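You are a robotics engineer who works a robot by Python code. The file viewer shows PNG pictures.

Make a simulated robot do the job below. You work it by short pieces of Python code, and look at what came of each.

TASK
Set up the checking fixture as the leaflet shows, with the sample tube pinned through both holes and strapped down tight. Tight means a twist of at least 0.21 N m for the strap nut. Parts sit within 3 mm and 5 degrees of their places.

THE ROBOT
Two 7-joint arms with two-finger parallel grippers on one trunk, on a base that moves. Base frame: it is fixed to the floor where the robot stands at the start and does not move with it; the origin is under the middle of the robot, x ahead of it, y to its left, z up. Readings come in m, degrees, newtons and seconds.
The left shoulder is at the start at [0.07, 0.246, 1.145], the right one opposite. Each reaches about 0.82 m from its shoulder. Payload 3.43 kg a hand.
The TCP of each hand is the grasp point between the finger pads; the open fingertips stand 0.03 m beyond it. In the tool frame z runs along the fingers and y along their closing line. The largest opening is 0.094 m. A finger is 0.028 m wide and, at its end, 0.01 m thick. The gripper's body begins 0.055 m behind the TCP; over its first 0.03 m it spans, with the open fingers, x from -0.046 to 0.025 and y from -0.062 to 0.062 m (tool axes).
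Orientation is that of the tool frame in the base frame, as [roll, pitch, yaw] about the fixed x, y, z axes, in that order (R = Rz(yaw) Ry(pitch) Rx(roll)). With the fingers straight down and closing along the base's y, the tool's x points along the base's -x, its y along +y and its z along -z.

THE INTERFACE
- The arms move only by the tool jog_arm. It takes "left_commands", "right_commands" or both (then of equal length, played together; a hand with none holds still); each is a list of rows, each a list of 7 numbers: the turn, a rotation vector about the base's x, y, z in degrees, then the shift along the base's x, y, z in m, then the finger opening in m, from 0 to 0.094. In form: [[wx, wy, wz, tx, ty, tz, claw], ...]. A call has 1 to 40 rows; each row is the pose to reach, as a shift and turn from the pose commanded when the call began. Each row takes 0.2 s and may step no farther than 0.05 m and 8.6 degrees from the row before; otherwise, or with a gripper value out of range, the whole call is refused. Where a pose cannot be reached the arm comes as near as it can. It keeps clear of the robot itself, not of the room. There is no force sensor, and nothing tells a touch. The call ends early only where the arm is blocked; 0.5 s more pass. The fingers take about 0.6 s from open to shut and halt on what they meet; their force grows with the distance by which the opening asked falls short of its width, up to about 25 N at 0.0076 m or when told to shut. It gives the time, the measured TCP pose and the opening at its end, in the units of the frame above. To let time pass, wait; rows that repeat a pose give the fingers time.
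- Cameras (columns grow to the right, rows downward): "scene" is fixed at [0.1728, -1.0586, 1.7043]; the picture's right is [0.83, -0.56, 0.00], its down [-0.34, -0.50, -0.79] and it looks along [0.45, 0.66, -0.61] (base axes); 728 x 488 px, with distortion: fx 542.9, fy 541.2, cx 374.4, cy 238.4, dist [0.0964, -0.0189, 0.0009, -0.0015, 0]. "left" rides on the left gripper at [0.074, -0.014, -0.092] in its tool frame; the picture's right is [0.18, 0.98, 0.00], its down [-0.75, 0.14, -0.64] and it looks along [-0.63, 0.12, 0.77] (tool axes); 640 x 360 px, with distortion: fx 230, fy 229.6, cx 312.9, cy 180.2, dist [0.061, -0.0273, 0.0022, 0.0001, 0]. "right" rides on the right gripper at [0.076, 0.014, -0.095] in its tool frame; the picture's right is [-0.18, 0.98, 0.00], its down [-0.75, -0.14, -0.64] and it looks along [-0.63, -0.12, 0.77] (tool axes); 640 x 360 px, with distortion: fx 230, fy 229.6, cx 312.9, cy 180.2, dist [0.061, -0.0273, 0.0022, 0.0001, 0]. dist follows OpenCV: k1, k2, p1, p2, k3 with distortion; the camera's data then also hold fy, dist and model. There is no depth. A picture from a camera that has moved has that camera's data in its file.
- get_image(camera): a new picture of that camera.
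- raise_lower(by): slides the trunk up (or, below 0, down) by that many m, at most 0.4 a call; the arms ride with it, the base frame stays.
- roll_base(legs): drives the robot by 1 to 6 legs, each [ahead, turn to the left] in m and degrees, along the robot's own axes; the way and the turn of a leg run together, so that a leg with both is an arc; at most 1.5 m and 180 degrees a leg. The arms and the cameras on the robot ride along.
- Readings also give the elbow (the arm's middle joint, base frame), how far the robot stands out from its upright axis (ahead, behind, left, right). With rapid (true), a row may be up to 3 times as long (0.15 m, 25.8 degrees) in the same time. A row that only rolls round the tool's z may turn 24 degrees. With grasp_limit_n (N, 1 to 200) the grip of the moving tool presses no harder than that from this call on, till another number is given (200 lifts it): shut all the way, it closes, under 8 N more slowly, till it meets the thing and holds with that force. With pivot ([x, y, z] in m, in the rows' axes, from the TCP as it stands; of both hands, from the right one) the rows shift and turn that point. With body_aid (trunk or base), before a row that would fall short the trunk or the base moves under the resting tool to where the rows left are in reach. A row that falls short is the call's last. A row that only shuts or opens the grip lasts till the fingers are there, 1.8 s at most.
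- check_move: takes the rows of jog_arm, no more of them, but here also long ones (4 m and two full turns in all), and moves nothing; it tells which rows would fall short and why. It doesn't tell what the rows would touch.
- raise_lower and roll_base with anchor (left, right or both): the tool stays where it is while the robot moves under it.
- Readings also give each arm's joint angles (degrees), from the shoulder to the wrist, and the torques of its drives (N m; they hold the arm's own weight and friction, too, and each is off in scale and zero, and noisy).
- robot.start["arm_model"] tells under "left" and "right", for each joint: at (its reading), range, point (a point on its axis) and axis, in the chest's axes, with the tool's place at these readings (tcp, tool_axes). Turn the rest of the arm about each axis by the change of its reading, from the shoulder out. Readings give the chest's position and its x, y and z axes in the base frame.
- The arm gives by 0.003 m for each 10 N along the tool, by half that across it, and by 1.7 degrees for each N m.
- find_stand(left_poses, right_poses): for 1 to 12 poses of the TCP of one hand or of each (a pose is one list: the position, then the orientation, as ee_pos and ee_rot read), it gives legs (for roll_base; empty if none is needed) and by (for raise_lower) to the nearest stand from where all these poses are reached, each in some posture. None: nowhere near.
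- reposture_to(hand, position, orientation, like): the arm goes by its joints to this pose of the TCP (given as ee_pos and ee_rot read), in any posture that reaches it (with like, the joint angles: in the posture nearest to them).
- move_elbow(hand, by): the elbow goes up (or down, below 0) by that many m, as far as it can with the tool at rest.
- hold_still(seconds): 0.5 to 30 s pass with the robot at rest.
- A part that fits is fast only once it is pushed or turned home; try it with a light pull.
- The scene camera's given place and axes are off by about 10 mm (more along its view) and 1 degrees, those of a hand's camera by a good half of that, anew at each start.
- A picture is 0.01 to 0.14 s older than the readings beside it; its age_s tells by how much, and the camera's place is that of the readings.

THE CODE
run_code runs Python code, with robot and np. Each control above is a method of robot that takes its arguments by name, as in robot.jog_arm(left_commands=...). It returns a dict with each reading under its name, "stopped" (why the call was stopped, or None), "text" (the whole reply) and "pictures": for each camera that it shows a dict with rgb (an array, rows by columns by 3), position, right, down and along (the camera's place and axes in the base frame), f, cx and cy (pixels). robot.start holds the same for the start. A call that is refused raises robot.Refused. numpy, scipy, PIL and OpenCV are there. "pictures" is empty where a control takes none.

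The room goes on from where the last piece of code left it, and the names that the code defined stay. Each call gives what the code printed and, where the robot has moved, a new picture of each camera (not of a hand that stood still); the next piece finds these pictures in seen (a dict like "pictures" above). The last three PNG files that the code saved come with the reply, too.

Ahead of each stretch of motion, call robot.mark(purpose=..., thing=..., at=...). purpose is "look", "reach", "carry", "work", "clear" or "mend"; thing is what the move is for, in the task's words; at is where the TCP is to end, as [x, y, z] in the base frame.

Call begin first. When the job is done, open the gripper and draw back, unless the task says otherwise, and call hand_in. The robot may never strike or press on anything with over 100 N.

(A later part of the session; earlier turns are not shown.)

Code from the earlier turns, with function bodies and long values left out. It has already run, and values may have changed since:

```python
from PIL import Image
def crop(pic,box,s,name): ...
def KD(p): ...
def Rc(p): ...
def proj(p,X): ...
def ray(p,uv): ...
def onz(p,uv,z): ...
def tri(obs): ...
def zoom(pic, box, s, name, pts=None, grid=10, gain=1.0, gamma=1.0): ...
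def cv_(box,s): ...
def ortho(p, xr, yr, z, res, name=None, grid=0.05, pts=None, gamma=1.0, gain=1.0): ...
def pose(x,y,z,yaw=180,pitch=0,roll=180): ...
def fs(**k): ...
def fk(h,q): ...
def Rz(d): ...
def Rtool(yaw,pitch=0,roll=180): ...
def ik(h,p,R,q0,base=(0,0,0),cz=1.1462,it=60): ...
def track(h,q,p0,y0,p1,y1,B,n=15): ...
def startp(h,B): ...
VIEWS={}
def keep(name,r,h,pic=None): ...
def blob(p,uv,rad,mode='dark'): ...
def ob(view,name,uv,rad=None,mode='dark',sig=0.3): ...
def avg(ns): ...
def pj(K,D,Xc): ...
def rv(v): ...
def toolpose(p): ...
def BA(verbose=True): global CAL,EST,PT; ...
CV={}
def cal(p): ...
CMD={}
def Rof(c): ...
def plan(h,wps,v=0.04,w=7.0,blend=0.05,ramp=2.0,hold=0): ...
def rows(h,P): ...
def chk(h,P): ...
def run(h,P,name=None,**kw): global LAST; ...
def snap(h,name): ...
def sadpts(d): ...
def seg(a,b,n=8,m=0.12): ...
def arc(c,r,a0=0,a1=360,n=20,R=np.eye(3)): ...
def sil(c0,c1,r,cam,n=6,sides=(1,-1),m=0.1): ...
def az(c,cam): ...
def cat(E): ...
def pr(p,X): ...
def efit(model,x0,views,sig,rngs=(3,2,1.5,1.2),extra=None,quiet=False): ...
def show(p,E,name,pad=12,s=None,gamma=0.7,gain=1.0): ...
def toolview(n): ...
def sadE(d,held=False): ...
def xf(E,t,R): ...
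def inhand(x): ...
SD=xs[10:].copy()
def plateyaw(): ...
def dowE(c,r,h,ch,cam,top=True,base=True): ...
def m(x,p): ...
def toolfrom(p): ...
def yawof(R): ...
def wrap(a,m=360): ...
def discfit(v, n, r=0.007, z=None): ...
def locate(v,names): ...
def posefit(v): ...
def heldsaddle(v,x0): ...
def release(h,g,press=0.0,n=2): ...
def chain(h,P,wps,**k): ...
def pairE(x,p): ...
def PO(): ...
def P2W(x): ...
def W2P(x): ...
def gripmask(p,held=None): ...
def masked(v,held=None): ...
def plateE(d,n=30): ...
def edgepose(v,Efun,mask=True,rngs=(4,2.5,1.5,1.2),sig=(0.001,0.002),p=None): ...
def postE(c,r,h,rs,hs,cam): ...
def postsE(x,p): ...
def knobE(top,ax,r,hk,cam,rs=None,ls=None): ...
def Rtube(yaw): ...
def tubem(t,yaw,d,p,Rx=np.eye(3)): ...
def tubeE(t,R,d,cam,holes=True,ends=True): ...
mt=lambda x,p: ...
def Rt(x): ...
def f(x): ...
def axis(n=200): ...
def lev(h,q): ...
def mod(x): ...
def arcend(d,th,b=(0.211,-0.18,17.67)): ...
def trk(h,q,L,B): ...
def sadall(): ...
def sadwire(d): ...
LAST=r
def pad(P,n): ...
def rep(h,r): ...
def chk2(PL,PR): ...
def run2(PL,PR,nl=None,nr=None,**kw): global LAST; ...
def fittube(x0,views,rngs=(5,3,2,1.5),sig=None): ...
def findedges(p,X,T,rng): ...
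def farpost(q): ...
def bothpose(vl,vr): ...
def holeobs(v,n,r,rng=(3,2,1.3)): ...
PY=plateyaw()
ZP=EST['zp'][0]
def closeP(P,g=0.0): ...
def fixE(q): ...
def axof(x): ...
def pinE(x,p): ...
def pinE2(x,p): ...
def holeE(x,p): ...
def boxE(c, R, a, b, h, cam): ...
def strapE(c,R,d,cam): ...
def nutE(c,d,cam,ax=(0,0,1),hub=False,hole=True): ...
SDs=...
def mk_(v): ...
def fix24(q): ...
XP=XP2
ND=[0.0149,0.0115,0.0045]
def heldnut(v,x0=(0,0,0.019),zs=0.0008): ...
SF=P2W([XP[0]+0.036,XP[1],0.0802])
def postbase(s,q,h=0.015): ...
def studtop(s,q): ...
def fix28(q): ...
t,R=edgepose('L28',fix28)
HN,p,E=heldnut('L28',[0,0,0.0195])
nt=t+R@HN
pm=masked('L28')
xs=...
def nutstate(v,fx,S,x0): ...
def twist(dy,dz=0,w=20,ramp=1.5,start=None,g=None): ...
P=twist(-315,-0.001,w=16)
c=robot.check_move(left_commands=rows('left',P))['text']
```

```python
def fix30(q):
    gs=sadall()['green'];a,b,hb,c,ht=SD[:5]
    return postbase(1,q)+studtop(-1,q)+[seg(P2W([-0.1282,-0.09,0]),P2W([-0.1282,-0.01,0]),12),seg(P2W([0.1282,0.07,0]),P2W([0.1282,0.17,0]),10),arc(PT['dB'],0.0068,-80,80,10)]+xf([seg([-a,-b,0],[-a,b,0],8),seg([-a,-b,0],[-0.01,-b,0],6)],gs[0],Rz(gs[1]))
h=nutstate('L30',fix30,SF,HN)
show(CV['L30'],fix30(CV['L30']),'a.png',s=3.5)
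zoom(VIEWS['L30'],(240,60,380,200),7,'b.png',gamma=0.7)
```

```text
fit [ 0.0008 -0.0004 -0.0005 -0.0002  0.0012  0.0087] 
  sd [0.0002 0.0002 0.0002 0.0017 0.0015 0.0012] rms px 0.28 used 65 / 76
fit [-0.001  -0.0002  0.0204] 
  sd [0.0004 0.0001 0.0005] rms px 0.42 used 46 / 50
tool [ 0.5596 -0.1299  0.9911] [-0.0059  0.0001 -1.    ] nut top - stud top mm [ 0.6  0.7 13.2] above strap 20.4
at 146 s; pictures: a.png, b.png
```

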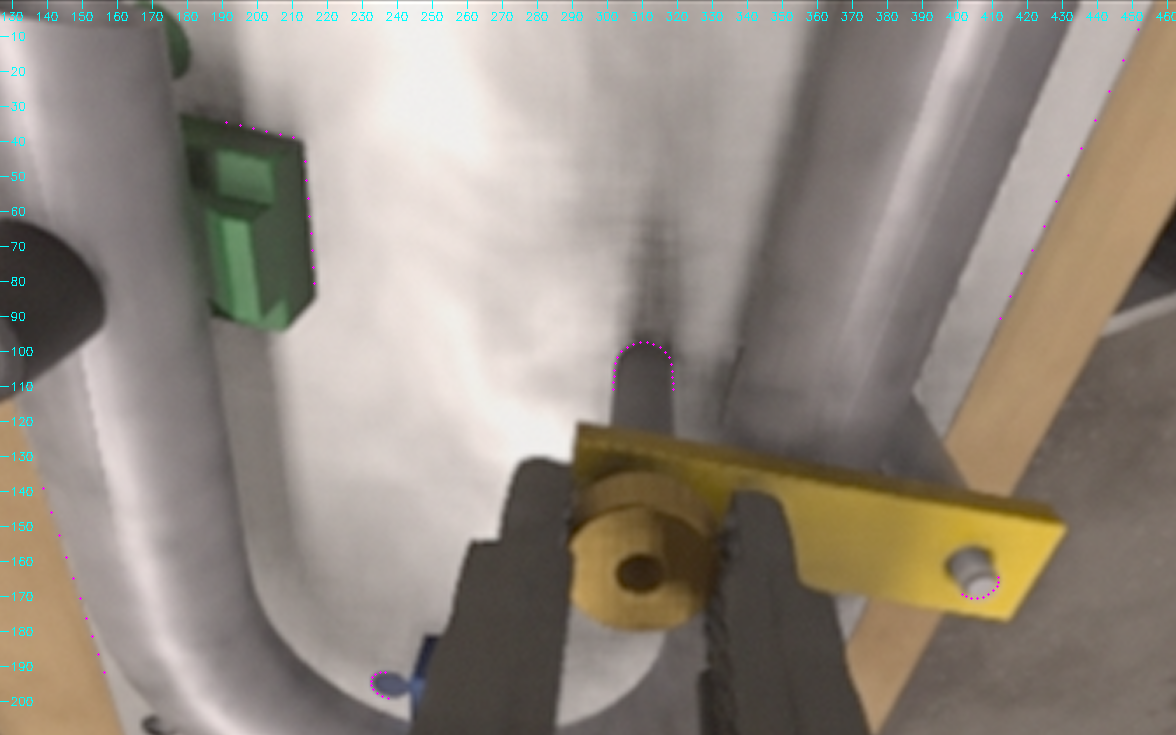

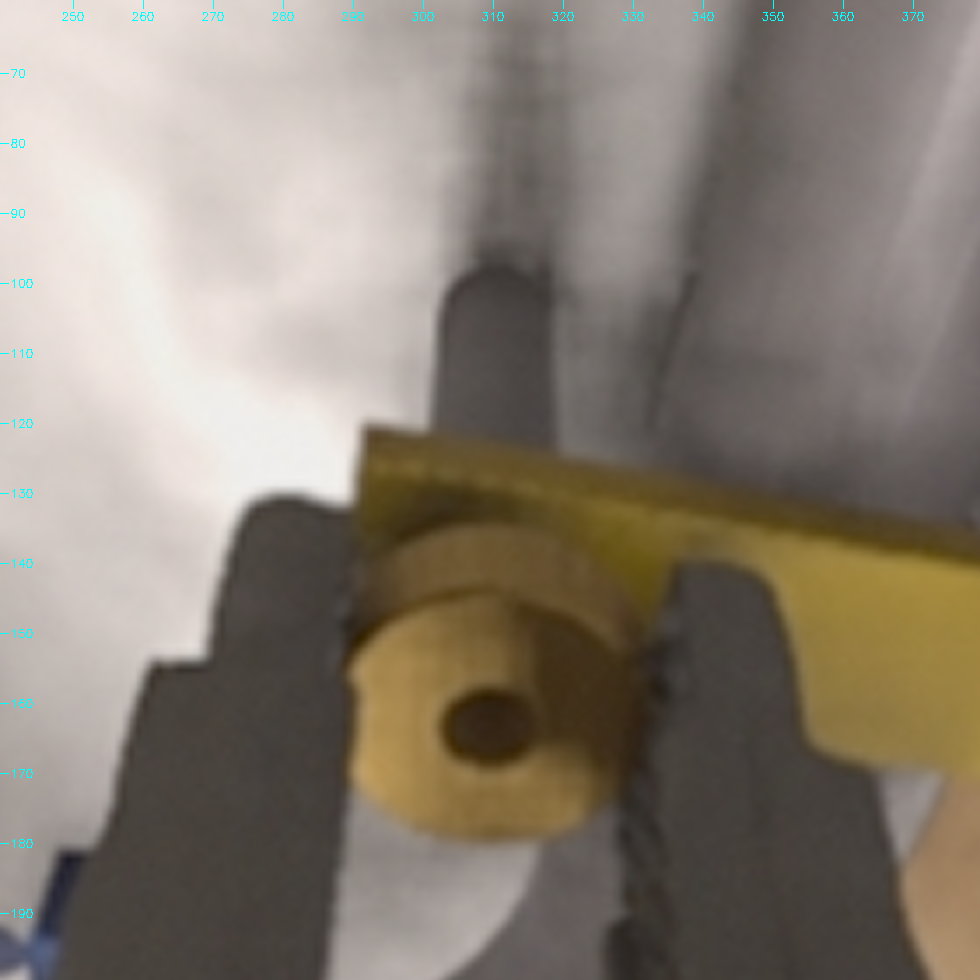

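```python
def stroke(y0,y1,pitch=0.00125,wb=23,wf=20,dz0=0):
    c=CMD['left'].copy();c[6]=0.04
    P=np.array([c])
    P=np.r_[P,twist(y0-c[3],dz0,w=wb,ramp=1.2,start=c)]
    c=P[-1].copy();P=np.r_[P,[c]];c[6]=0;P=np.r_[P,[c]]
    return np.r_[P,twist(y1-y0,pitch*(y1-y0)/360,w=wf,ramp=1.5,start=c)]
P=stroke(222,-93);print(len(P))
run('left',P,'L31',grasp_limit_n=10)
h=nutstate('L31',fix30,SF,[0,0,0.019])
zoom(VIEWS['L31'],(240,60,380,200),7,'b.png',gamma=0.7)
```

```text
36
t 154.9 cmd [  0.5611  -0.1302   0.9884 -93.      -0.3      0.1      0.    ] err mm [-1.1  2.  -0.1] rot [0.22 0.31 0.3 ] w 0.0294
  q [73.0, 49.5, 117.4, 121.9, -39.3, -137.7, -136.6] tq [12.95, 0.58, 7.41, -0.5, -0.7, -0.51, -0.07] el [0.4968, 0.1883, 1.079]
fit [ 0.0004 -0.0008  0.     -0.0003  0.0011  0.0108] 
  sd [0.0002 0.0002 0.0002 0.0017 0.0015 0.0012] rms px 0.31 used 64 / 76
fit [-0.0009 -0.      0.0192] 
  sd [0.0004 0.0001 0.0006] rms px 0.49 used 47 / 50
tool [ 0.5597 -0.1295  0.9885] [-0.0075 -0.0019 -1.    ] nut top - stud top mm [ 0.5  1.1 11.8] above strap 19.0
at 155 s; pictures: scene, b.png
```

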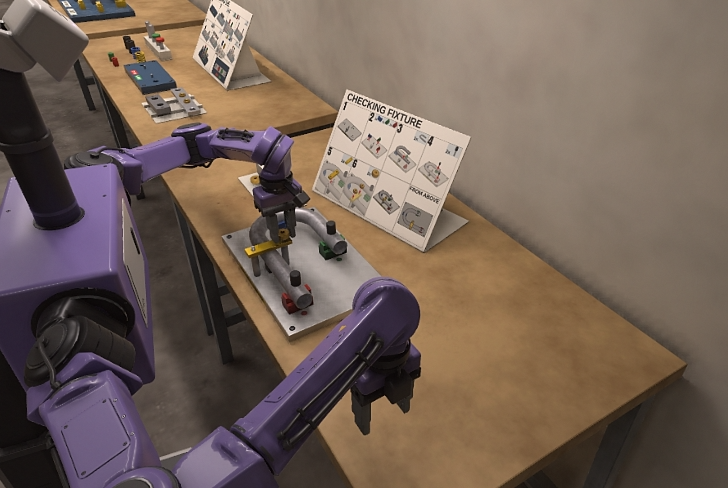

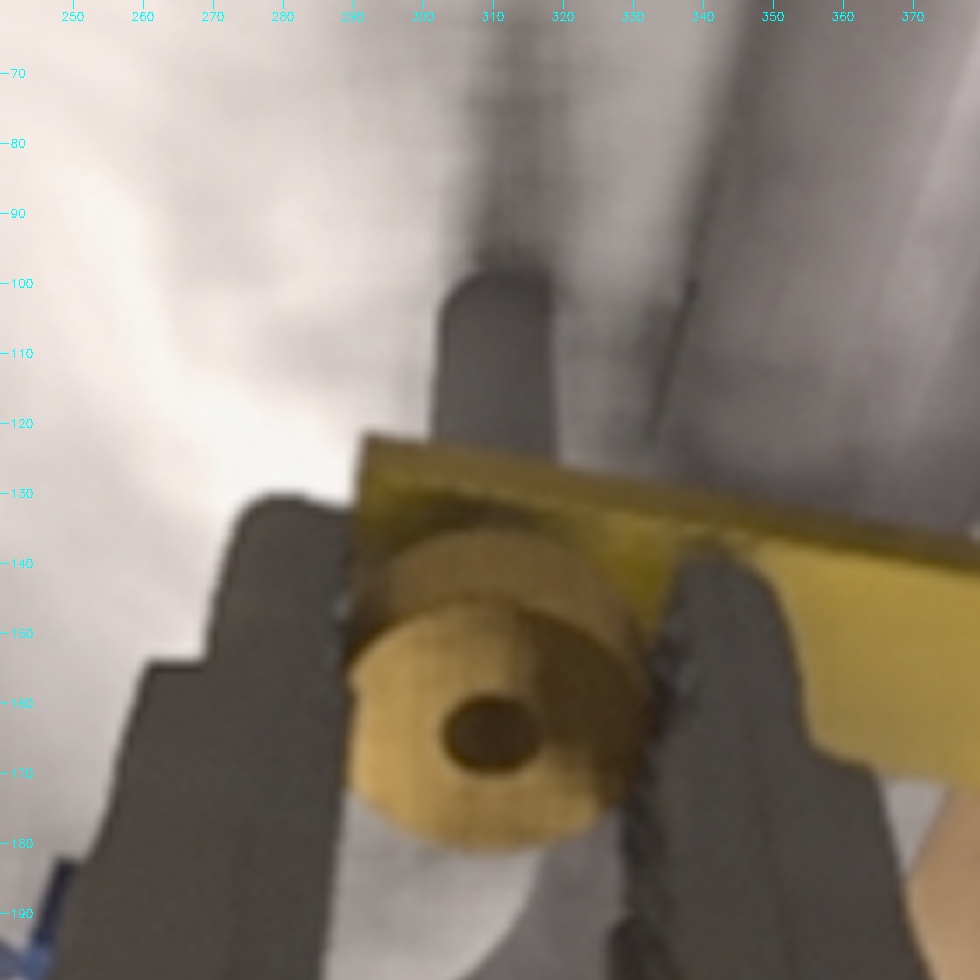

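```python
def sideforce():
    q=LAST['left_joint angles'];t,R,Pj,Aj=fk('left',q);Rb=np.array(LAST['chest axes']).T;x=t+R@[0,0,0.025]
    J=(np.cross(Aj,x-Pj)@Rb.T)[4:6,:2];return np.linalg.solve(J,-(np.array(LAST['left_joint torques'])[4:6]-[-0.03,0.05]))
Fs=sideforce();print('force on hand',Fs)
def stroke(y0,y1,pitch=0.0013,wb=23,wf=20,d0=(0,0,0)):
    c=CMD['left'].copy();c[6]=0.04
    P=np.array([c]);Q=twist(y0-c[3],0,w=wb,ramp=1.2,start=c)
    Q[:,:3]+=np.linspace(0,1,len(Q))[:,None]*np.array(d0);P=np.r_[P,Q]
    c=P[-1].copy();P=np.r_[P,[c]];c[6]=0;P=np.r_[P,[c]]
    return np.r_[P,twist(y1-y0,pitch*(y1-y0)/360,w=wf,ramp=1.5,start=c)]
P=stroke(222,-93,d0=np.r_[np.clip(Fs/6700,-0.0006,0.0006),0])
run('left',P,'L32');print(sideforce())
h=nutstate('L32',fix30,SF,[0,0,0.019])
zoom(VIEWS['L32'],(240,60,380,200),7,'b.png',gamma=0.7)
```

```text
force on hand [-3.1794 -1.0319]
t 163.9 cmd [  0.5606  -0.1303   0.9873 -93.      -0.3      0.1      0.    ] err mm [-1.2  1.4  1.1] rot [ 0.22  0.3  -0.  ] w 0.0294
  q [72.4, 49.2, 117.8, 121.9, -39.4, -138.2, -136.3] tq [12.76, -0.59, 7.38, 0.02, -0.35, -0.02, -0.07] el [0.4962, 0.1834, 1.0781]
[-1.7064  1.2569]
fit [ 0.0012 -0.0011 -0.0002 -0.0009  0.0015  0.0105] 
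  sd [0.0002 0.0002 0.0002 0.0019 0.0017 0.0012] rms px 0.30 used 62 / 76
fit [-0.0006 -0.0001  0.0186] 
  sd [0.0004 0.0001 0.0005] rms px 0.39 used 45 / 50
tool [ 0.5597 -0.1297  0.9874] [-0.0069 -0.0023 -1.    ] nut top - stud top mm [ 0.6  0.5 11.3] above strap 18.5
at 164 s; pictures: scene, b.png
```

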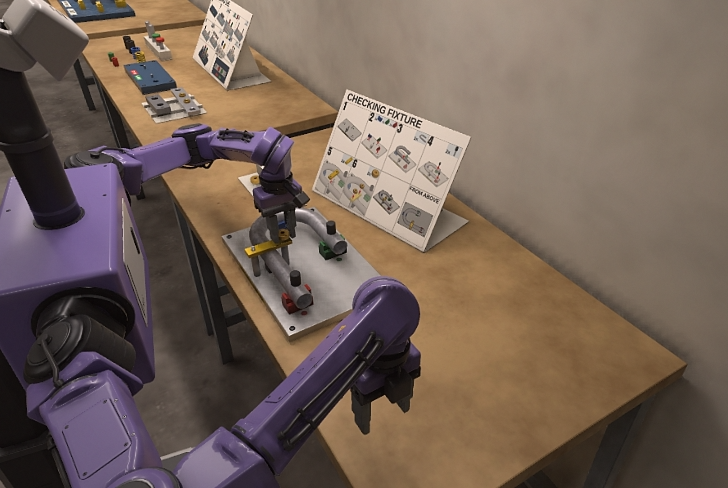

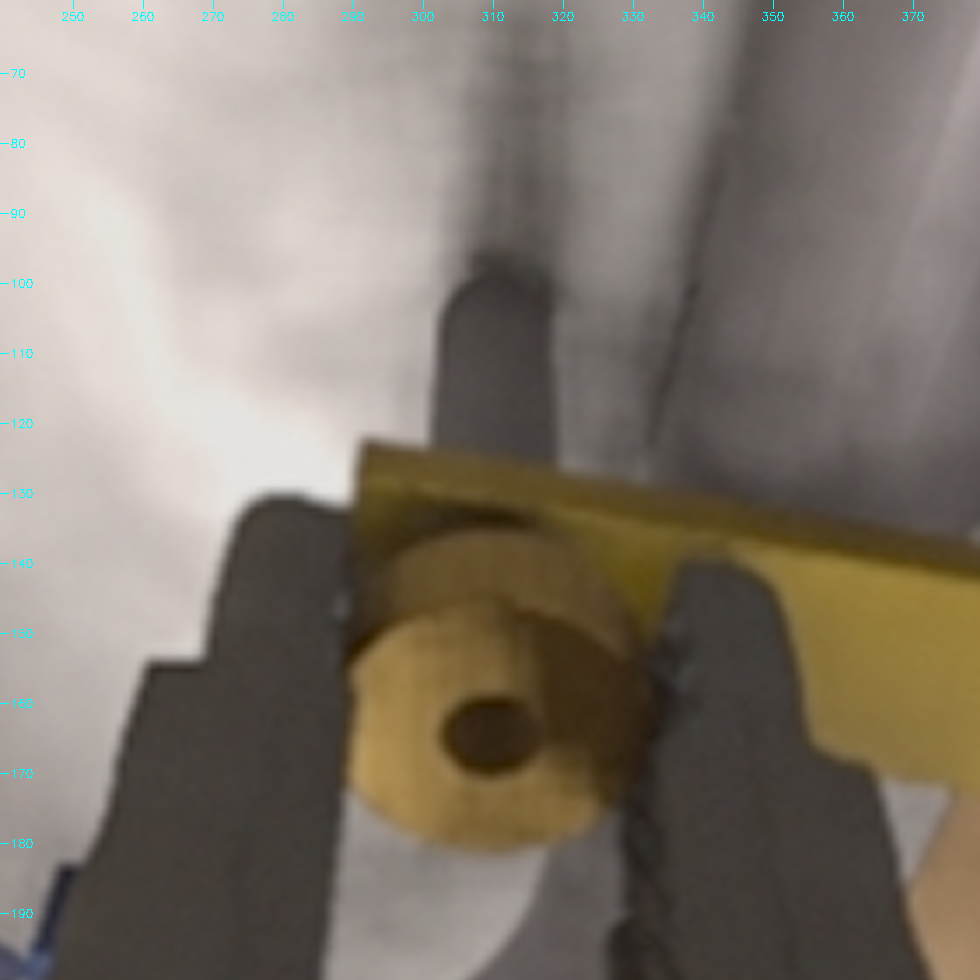

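```python
P=stroke(222,-93)
run('left',P,'L33');print(sideforce())
h=nutstate('L33',fix30,SF,[0,0,0.019])
zoom(VIEWS['L33'],(240,60,380,200),7,'b.png',gamma=0.7)
```

```text
t 172.8 cmd [  0.5606  -0.1303   0.9861 -93.      -0.3      0.1      0.    ] err mm [-1.2  2.1  0.7] rot [ 0.32  0.2  -0.1 ] w 0.0294
  q [73.8, 49.4, 116.7, 121.9, -39.3, -137.3, -136.9] tq [12.88, -0.81, 7.54, 0.1, -0.37, 0.06, -0.07] el [0.4949, 0.1847, 1.0772]
[-1.8729  2.0296]
fit [ 0.0004 -0.0013 -0.0002 -0.0002  0.0009  0.0133] 
  sd [0.0002 0.0002 0.0002 0.0017 0.0015 0.0013] rms px 0.32 used 65 / 76
fit [-0.0008  0.      0.0194] 
  sd [0.0004 0.0001 0.0005] rms px 0.45 used 45 / 50
tool [ 0.5596 -0.1295  0.9867] [-0.0052 -0.001  -1.    ] nut top - stud top mm [0.4 0.8 9.8] above strap 17.0
at 173 s; pictures: scene, b.png
```

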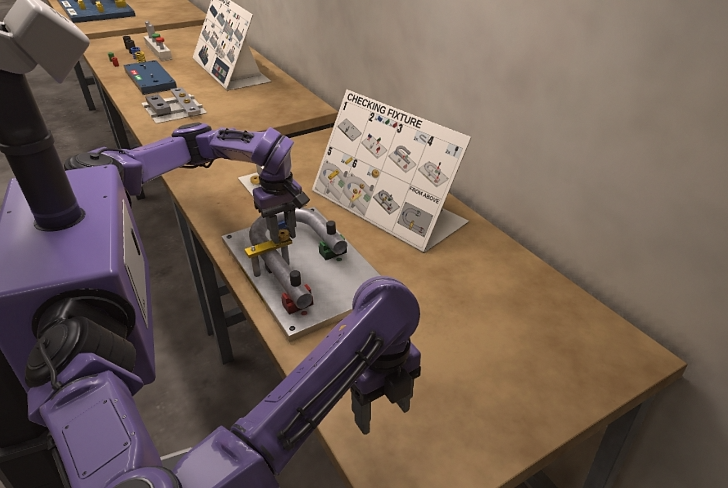

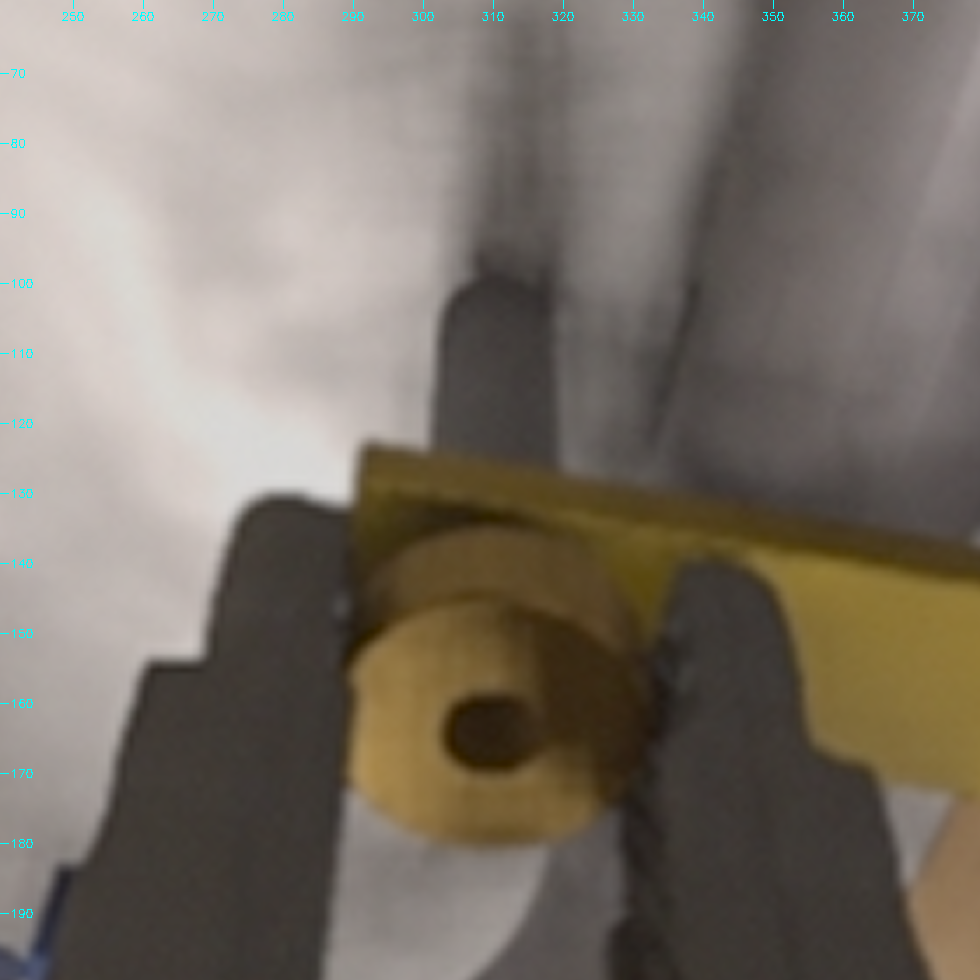

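```python
P=stroke(222,120,wf=17)
r=run('left',P,'L34')
while r['left_joint torques'][6]>-0.14 and CMD['left'][3]>-80 and not r['stopped']:
    r=run('left',twist(-71,-0.0002,w=17),'L34')
print(sideforce())
```

```text
t 179.6 cmd [  0.5606  -0.1303   0.9858 120.      -0.3      0.1      0.    ] err mm [0.4 0.9 0.4] rot [ 0.35 -0.19  0.3 ] w 0.0294
  q [109.4, 52.6, 78.7, 122.1, -44.2, -106.1, 56.4] tq [12.39, -1.49, 7.56, -2.67, -0.4, 0.0, -0.07] el [0.4872, 0.1959, 1.1824]
t 181.3 cmd [ 0.5606 -0.1303  0.9856 49.     -0.3     0.1     0.    ] err mm [0.6 1.  0.4] rot [-0.01  0.3  -0.1 ] w 0.0294
  q [97.7, 53.4, 91.3, 122.0, -43.8, -114.8, -9.8] tq [12.75, -1.42, 7.76, -2.08, -0.54, 0.03, -0.07] el [0.4944, 0.2013, 1.1512]
t 182.9 cmd [  0.5606  -0.1303   0.9854 -22.      -0.3      0.1      0.    ] err mm [0.6 0.9 0.4] rot [ 0.11 -0.02  0.1 ] w 0.0294
  q [86.8, 52.5, 102.6, 122.1, -43.2, -123.5, -75.0] tq [13.03, -1.52, 7.7, -1.16, -0.25, 0.25, -0.06] el [0.4945, 0.1953, 1.1186]
t 184.5 cmd [  0.5606  -0.1303   0.9852 -93.      -0.3      0.1      0.    ] err mm [-0.4  0.9  0.8] rot [ 0.21  0.1  -0.1 ] w 0.0294
  q [73.1, 49.4, 117.1, 121.9, -39.7, -137.4, -137.1] tq [12.98, -0.05, 7.55, -0.56, -0.35, -0.18, -0.06] el [0.497, 0.1862, 1.0746]
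[-1.5514 -0.1709]
at 184 s; pictures: scene
```

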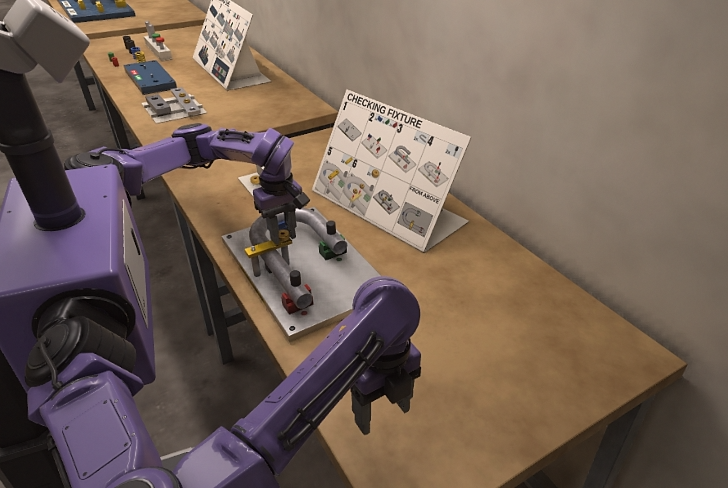

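```python
h=nutstate('L34',fix30,SF,[0,0,0.019])
ims=[]
for v in ('L30','L31','L32','L33','L34'):
    zoom(VIEWS[v],(280,90,440,190),4.5,'t.png',gamma=0.7,grid=20);ims.append(np.array(Image.open('t.png')))
    pm=masked(v);pm['mask'][130:,280:340]=1
    xs=efit(lambda x,p:strapE(x[:3],Rt(x),SDs,p['position'])[:-2],[*P2W([XP[0],XP[1],0.073]),PY,0,0],[pm],[0.0004,0.0004,0.002,0.5,1,2],quiet=True);print(v,W2P(xs[:3]),xs[3:],toolfrom(CV[v])[0])
ims.append(ims[0]*0)
Image.fromarray(np.vstack([np.hstack(ims[i:i+2]) for i in (0,2,4)])).save('a.png')
snap('scene','S20');zoom(VIEWS['S20'],(240,200,320,280),11,'b.png',gamma=0.7)
import os;os.remove('t.png')
```

```text
fit [ 0.0001 -0.0004 -0.001  -0.0004  0.0026  0.0151] 
  sd [0.0003 0.0002 0.0002 0.0018 0.0019 0.0013] rms px 0.33 used 64 / 76
fit [-0.0014 -0.0001  0.0192] 
  sd [0.0004 0.0001 0.0006] rms px 0.48 used 48 / 50
tool [ 0.5597 -0.1301  0.9853] [-0.0066 -0.0021 -1.    ] nut top - stud top mm [0.6 1.  8.7] above strap 15.9
Traceback (most recent call last):
  File "code75", line 7, in <module>
    xs=efit(lambda x,p:strapE(x[:3],Rt(x),SDs,p['position'])[:-2],[*P2W([XP[0],XP[1],0.073]),PY,0,0],[pm],[0.0004,0.0004,0.002,0.5,1,2],quiet=True);print(v,W2P(xs[:3]),xs[3:],toolfrom(CV[v])[0])
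  File "code17", line 37, in efit
    s=least_squares(res,y,loss='soft_l1');y=s.x
  File "code17", line 35, in res
    o=[((pr(p,cat(model(x,p))[0])-e)*n).sum(1)*w/0.4 for p,(e,n,w) in zip(views,Fd)]
         ~~~~~~~~~~~~~~~~~~~~~~~~^~
ValueError: operands could not be broadcast together with shapes (50,2) (60,2)
at 184 s; pictures: t.png
```

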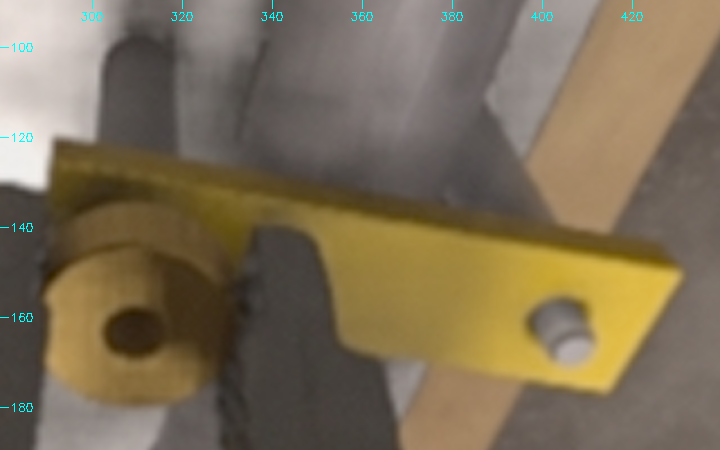

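```python
def topE(x,p):
    a,b=SDs[:2];R=Rt(x);W=lambda q:np.array(q)@R.T+x[:3]
    return [seg(W([a,s*b,0]),W([-a,s*b,0]),24,0.03) for s in (1,-1)]+[seg(W([s*a,b,0]),W([s*a,-b,0]),8) for s in (1,-1)]+[seg(W([a,-b,-SDs[2]]),W([-a,-b,-SDs[2]]),20,0.03)]
ims=[]
for v in ('L30','L31','L32','L33','L34'):
    zoom(VIEWS[v],(280,90,440,190),4.5,'a.png',gamma=0.7,grid=20);ims.append(np.array(Image.open('a.png')))
    pm=masked(v);pm['mask'][132:,280:340]=1
    xs=efit(topE,[*P2W([XP[0],XP[1],0.073]),PY,0,0],[pm],[0.0004,0.0004,0.002,0.5,1,2],quiet=True);print(v,W2P(xs[:3]),xs[3:],toolfrom(CV[v])[0])
ims.append(ims[0]*0)
Image.fromarray(np.vstack([np.hstack(ims[i:i+2]) for i in (0,2,4)])).save('a.png')
snap('scene','S20');zoom(VIEWS['S20'],(240,200,320,280),11,'b.png',gamma=0.7)
```

```text
L30 [-0.075   0.0115  0.0723] [-2.9548  0.0758  0.0175] [ 0.5596 -0.1299  0.9911]
L31 [-0.0751  0.0116  0.0721] [-3.0184  0.3849  0.1003] [ 0.5597 -0.1295  0.9885]
L32 [-0.0751  0.0116  0.0721] [-2.9088  0.2667  0.1633] [ 0.5597 -0.1297  0.9874]
L33 [-0.0752  0.0116  0.072 ] [-3.0119  0.1867  0.0631] [ 0.5596 -0.1295  0.9867]
L34 [-0.0752  0.0116  0.0718] [-2.9815  0.501   0.3084] [ 0.5597 -0.1301  0.9853]
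at 184 s; pictures: a.png, b.png
```

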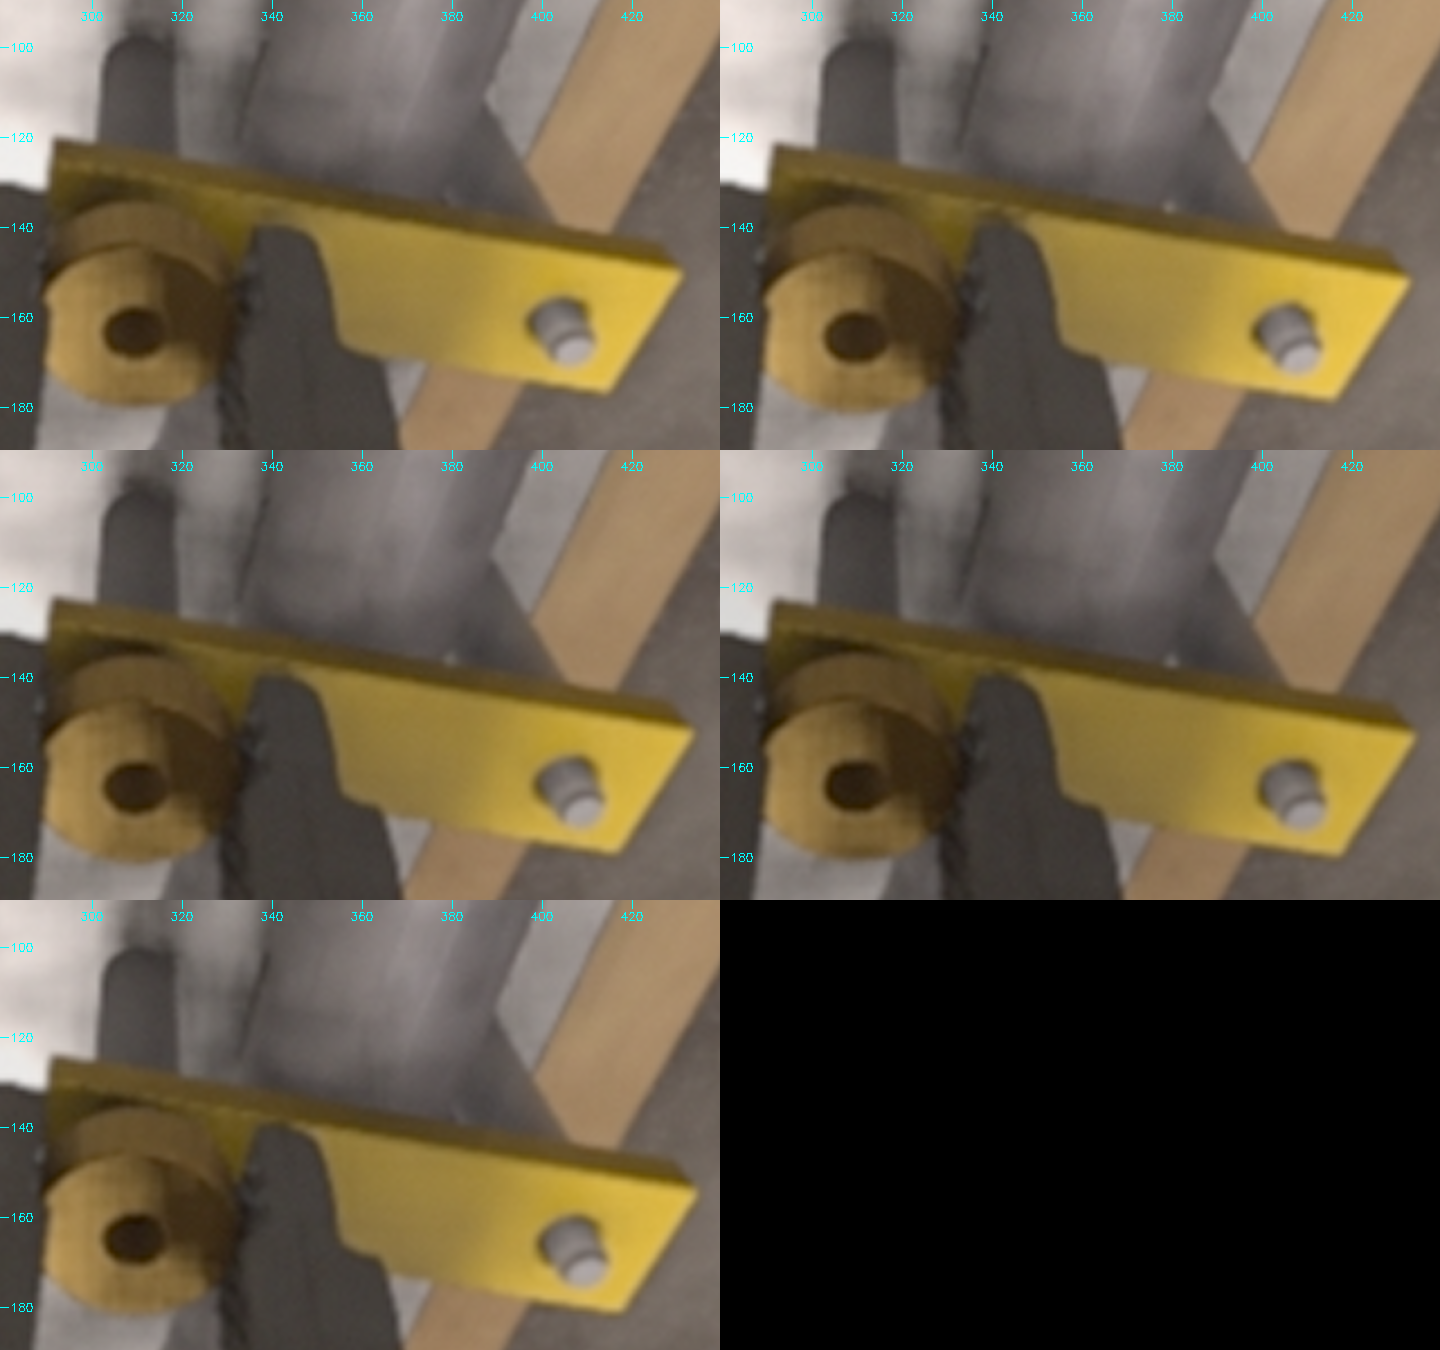

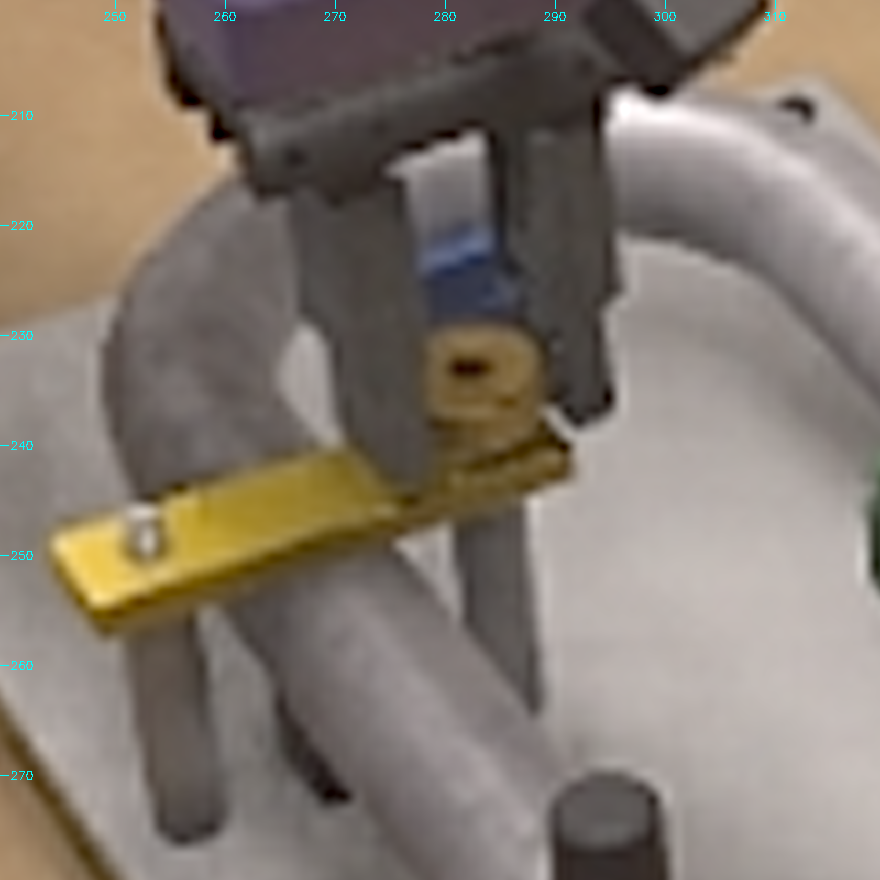

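```python
P=stroke(222,117,wf=17)
r=run('left',P,'L35')
while r['left_joint torques'][6]>-0.14 and CMD['left'][3]>-80 and not r['stopped']:
    r=run('left',twist(-105,-0.0003,w=17),'L35')
print(sideforce())
```

```text
t 191.5 cmd [  0.5606  -0.1303   0.9848 117.      -0.3      0.1      0.    ] err mm [-1.1  1.6 -0.1] rot [0.43 0.08 0.1 ] w 0.0294
  q [109.0, 52.6, 79.3, 122.0, -43.9, -106.5, 53.4] tq [12.27, -2.6, 7.76, -2.22, -0.02, 0.44, -0.04] el [0.4876, 0.1976, 1.1817]
t 193.6 cmd [ 0.5606 -0.1303  0.9845 12.     -0.3     0.1     0.    ] err mm [-1.4  1.5 -0.1] rot [ 0.01 -0.16  0.  ] w 0.0291
  q [92.6, 53.2, 96.5, 122.3, -44.0, -118.5, -44.1] tq [12.52, -0.46, 7.76, -1.06, -0.43, 0.14, -0.08] el [0.4901, 0.197, 1.1366]
t 195.7 cmd [  0.5606  -0.1303   0.9842 -93.      -0.3      0.1      0.    ] err mm [-0.7 -0.4  0.6] rot [0.02 0.32 0.1 ] w 0.0296
  q [74.4, 49.6, 115.7, 121.8, -40.3, -135.7, -137.9] tq [11.82, 1.55, 6.47, 0.06, -0.39, -0.29, -0.15] el [0.4976, 0.1837, 1.0796]
[-1.6617 -0.9215]
at 196 s; pictures: scene
```

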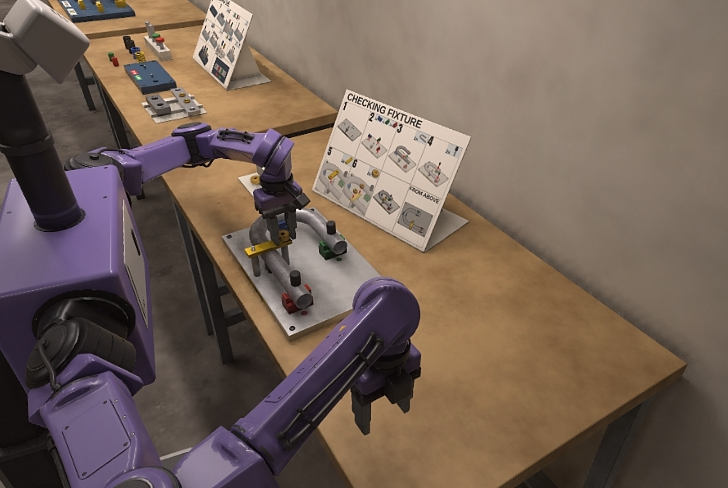

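```python
P=np.r_[[CMD['left']]*2,twist(-8,0,w=4,ramp=1)]
r=run('left',P,'L36',grasp_limit_n=200)
print(r['left_joint torques'][6])
```

```text
t 197.2 cmd [   0.5606   -0.1303    0.9842 -101.       -0.3       0.1       0.    ] err mm [-1.1  1.2 -0.8] rot [-0.13  0.29  0.4 ] w 0.0291
  q [71.6, 49.1, 118.4, 122.0, -39.7, -138.4, -143.9] tq [12.64, 1.6, 7.15, 0.21, -0.35, -0.55, -0.26] el [0.4991, 0.1847, 1.0706]
-0.26
at 197 s; pictures: scene, left
```

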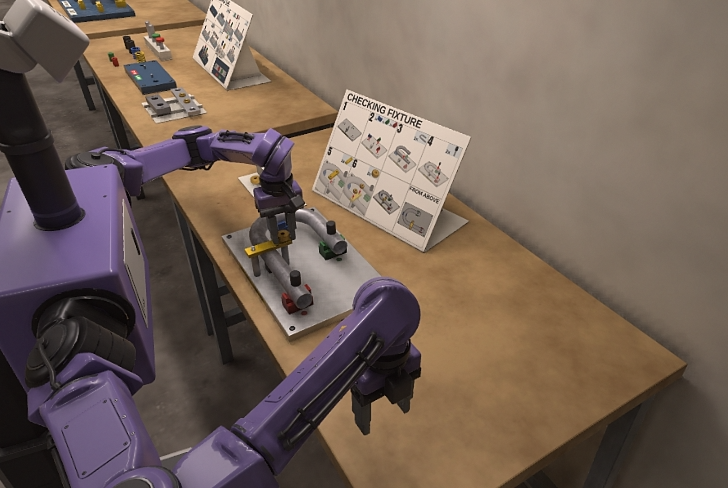

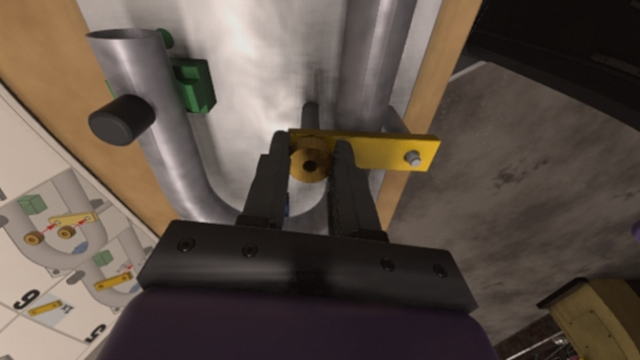

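```python
for i in range(3):
    r=run('left',twist(-8,0,w=4,ramp=1),'L37')
    if r['left_joint torques'][6]<-0.38 or r['left_joint angles'][6]<-163 or r['stopped']:break
```

```text
t 198.2 cmd [   0.5606   -0.1303    0.9842 -109.       -0.3       0.1       0.    ] err mm [-1.8  0.4  2.4] rot [0.14 0.38 0.5 ] w 0.0292
  q [70.7, 48.5, 119.4, 121.9, -39.0, -139.9, -150.5] tq [12.99, 0.59, 7.43, -0.12, -0.6, -0.53, -0.24] el [0.4973, 0.1799, 1.0698]
t 199.2 cmd [   0.5606   -0.1303    0.9842 -117.       -0.3       0.1       0.    ] err mm [-2.   0.6  2.4] rot [-0.15  0.35  0.5 ] w 0.0288
  q [69.3, 48.1, 120.9, 121.9, -38.4, -141.3, -157.6] tq [13.07, 1.37, 7.31, 0.24, -0.7, -0.45, -0.28] el [0.497, 0.1774, 1.0635]
t 200.3 cmd [   0.5606   -0.1303    0.9842 -125.       -0.3       0.1       0.    ] err mm [-2.1  0.7  2.4] rot [0.09 0.29 0.8 ] w 0.0288
  q [68.4, 47.6, 121.8, 121.8, -37.6, -143.1, -164.1] tq [13.08, 0.5, 7.42, -0.16, -0.56, -0.69, -0.35] el [0.5001, 0.1804, 1.0611]
at 200 s; pictures: scene, left
```

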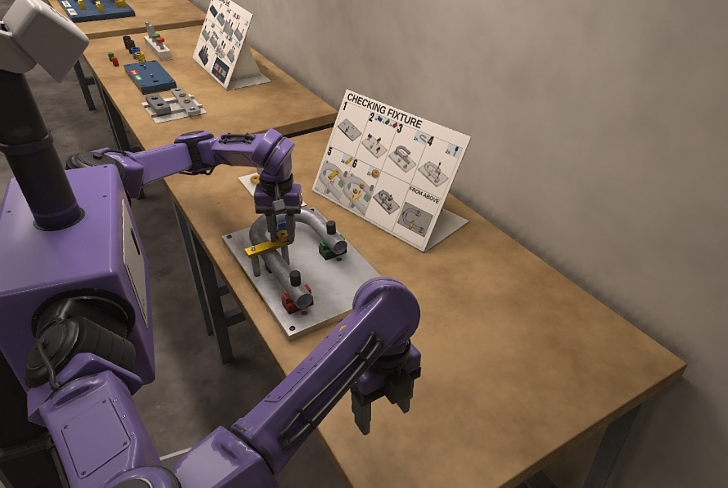

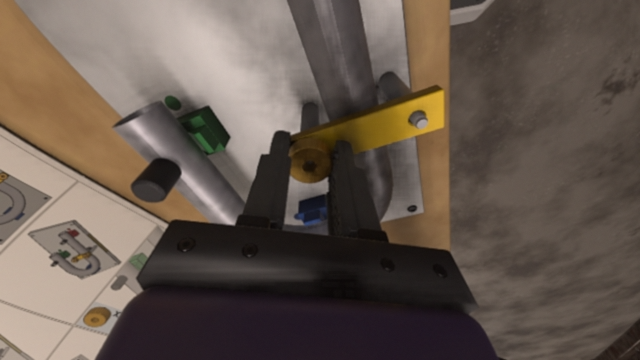

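```python
P=stroke(-45,-60,pitch=0,wf=5,d0=(-0.0004,0,0.0006))
r=run('left',P,'L38')
for i in range(3):
    if r['left_joint torques'][6]<-0.42 or r['stopped']:break
    r=run('left',twist(-10,0,w=4,ramp=1),'L38')
```

```text
t 204.0 cmd [  0.5602  -0.1303   0.9848 -60.      -0.3      0.1      0.    ] err mm [-0.   1.7  1.8] rot [ 0.03 -0.03  0.9 ] w 0.0288
  q [81.0, 51.5, 109.2, 122.0, -41.5, -129.4, -108.3] tq [12.12, -0.09, 7.01, 0.35, 0.23, -0.04, -0.35] el [0.5004, 0.1914, 1.0958]
t 205.2 cmd [  0.5602  -0.1303   0.9848 -70.      -0.3      0.1      0.    ] err mm [-0.   1.6  1.8] rot [-0.18  0.04  0.8 ] w 0.0289
  q [79.6, 51.3, 110.8, 122.1, -41.2, -130.6, -117.7] tq [12.19, -0.75, 6.46, 0.67, 0.57, -0.07, -0.38] el [0.4947, 0.1914, 1.092]
t 206.3 cmd [  0.5602  -0.1303   0.9848 -80.      -0.3      0.1      0.    ] err mm [-0.1  1.4  1.7] rot [0.15 0.18 0.6 ] w 0.029
  q [78.4, 50.8, 112.0, 122.0, -40.8, -132.2, -126.6] tq [12.14, -0.57, 6.92, 0.17, 0.16, -0.12, -0.33] el [0.4996, 0.1892, 1.0891]
t 207.4 cmd [  0.5602  -0.1303   0.9848 -90.      -0.3      0.1      0.    ] err mm [-0.2  1.8  1.7] rot [ 0.1 -0.1  0.5] w 0.0289
  q [76.0, 50.1, 114.7, 122.0, -39.9, -135.0, -134.9] tq [12.38, -0.41, 7.12, 0.0, 0.11, 0.01, -0.15] el [0.4983, 0.1898, 1.0811]
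at 207 s; pictures: scene, left
```

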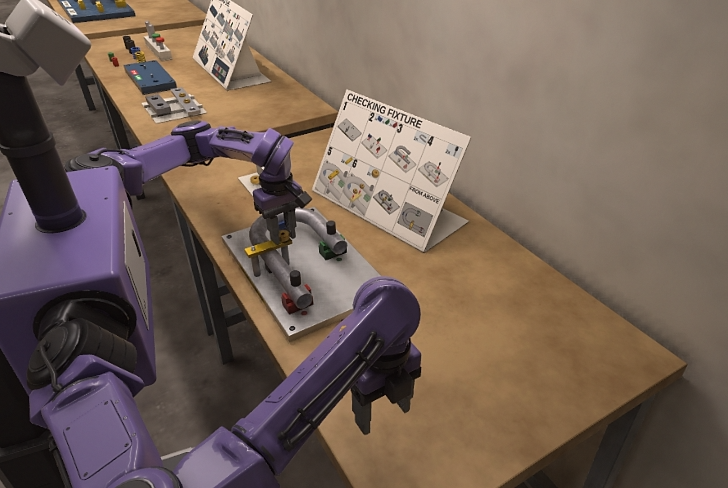

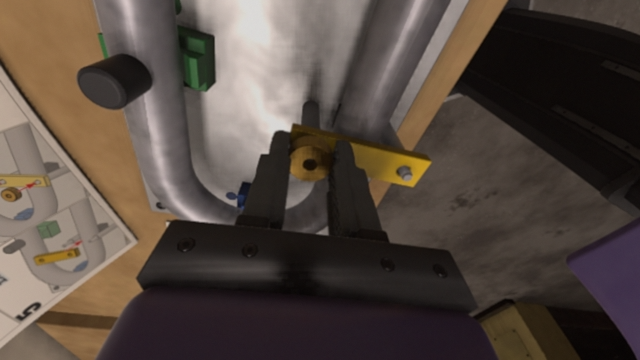

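```python
ims=[]
for v in ('L34','L35','L36','L37','L38'):
    zoom(VIEWS[v],(280,120,345,190),7,'a.png',gamma=0.7,grid=10,gain=1.4);ims.append(np.array(Image.open('a.png')))
ims.append(ims[0]*0)
Image.fromarray(np.vstack([np.hstack(ims[i:i+3]) for i in (0,3)])).save('a.png')
for v in ('L35','L36','L38'):
    h=nutstate(v,fix30,SF,[0,0,0.019])
    pm=masked(v);pm['mask'][132:,280:340]=1
    xs=efit(topE,[*P2W([XP[0],XP[1],0.072]),PY,0,0],[pm],[0.0004,0.0004,0.002,0.5,1,2],quiet=True);print(v,W2P(xs[:3]),xs[3:])
r=robot.get_image(camera='left');print({k:v for k,v in r.items() if 'torq' in k})
```

```text
fit [ 0.0003 -0.0006 -0.0001 -0.0004  0.0018  0.0064] 
  sd [0.0002 0.0002 0.0002 0.0018 0.0018 0.0013] rms px 0.37 used 64 / 76
fit [-0.002   0.      0.0182] 
  sd [0.0004 0.0001 0.0005] rms px 0.27 used 45 / 50
tool [ 0.5597 -0.1312  0.9843] [-0.0078 -0.0052 -1.    ] nut top - stud top mm [0.5 0.3 8.6] above strap 15.8
L35 [-0.0752  0.0117  0.0717] [-3.0101  0.6064  0.382 ]
fit [ 0.0005 -0.0009  0.0003  0.0005 -0.0007  0.0066] 
  sd [0.0002 0.0002 0.0002 0.0019 0.0018 0.0016] rms px 0.28 used 57 / 76
fit [-0.0015  0.      0.0186] 
  sd [0.0004 0.0001 0.0005] rms px 0.32 used 45 / 50
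tool [ 0.5592 -0.1303  0.9842] [-0.0049 -0.0062 -1.    ] nut top - stud top mm [0.2 0.7 8.2] above strap 15.4
L36 [-0.0752  0.0117  0.0717] [-3.0592  0.5394  0.3753]
fit [ 0.0001 -0.0007 -0.0009 -0.0003  0.0018  0.0102] 
  sd [0.0002 0.0002 0.0002 0.0017 0.0016 0.0011] rms px 0.32 used 68 / 76
fit [-0.0015  0.0001  0.0202] 
  sd [0.0005 0.0001 0.0006] rms px 0.50 used 47 / 50
tool [ 0.5594 -0.1298  0.9851] [-0.0021 -0.003  -1.    ] nut top - stud top mm [0.1 1.3 7.5] above strap 14.7
L38 [-0.075   0.0119  0.0721] [-3.3663  0.2981  0.2852]
{}
at 207 s; pictures: a.png
```

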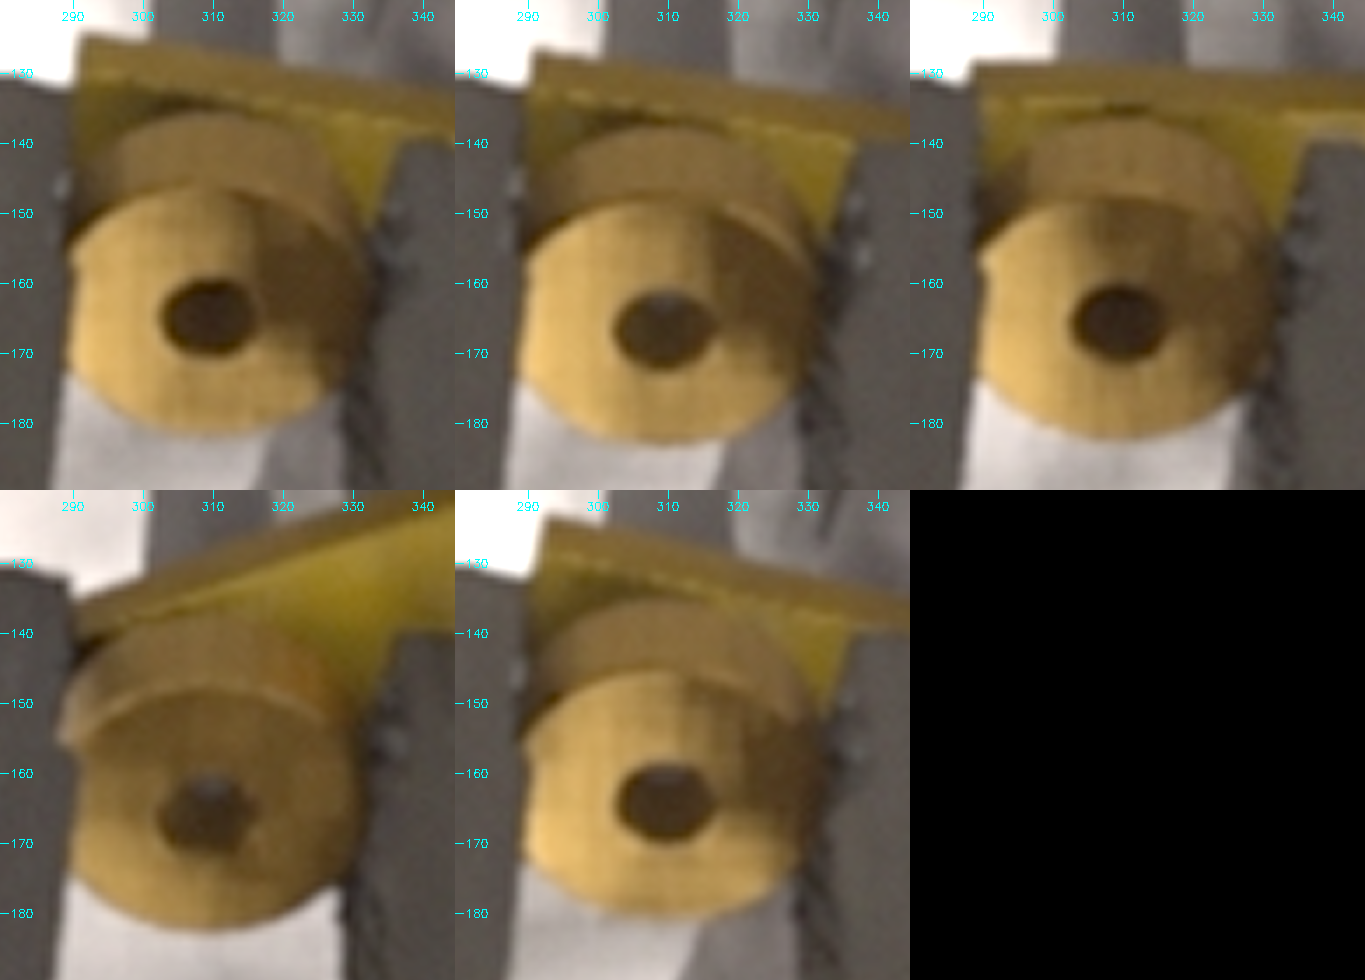

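```python
r=run('left',twist(-8,0,w=4,ramp=1),'L39')
```

```text
t 208.4 cmd [  0.5602  -0.1303   0.9848 -98.      -0.3      0.1      0.    ] err mm [-0.3  1.2  1.5] rot [0.12 0.03 0.7 ] w 0.0286
  q [74.9, 49.7, 115.8, 122.0, -39.6, -136.2, -141.8] tq [11.28, -0.38, 6.02, 0.49, 0.11, -0.13, -0.35] el [0.499, 0.1847, 1.0784]
at 208 s; pictures: scene, left
```

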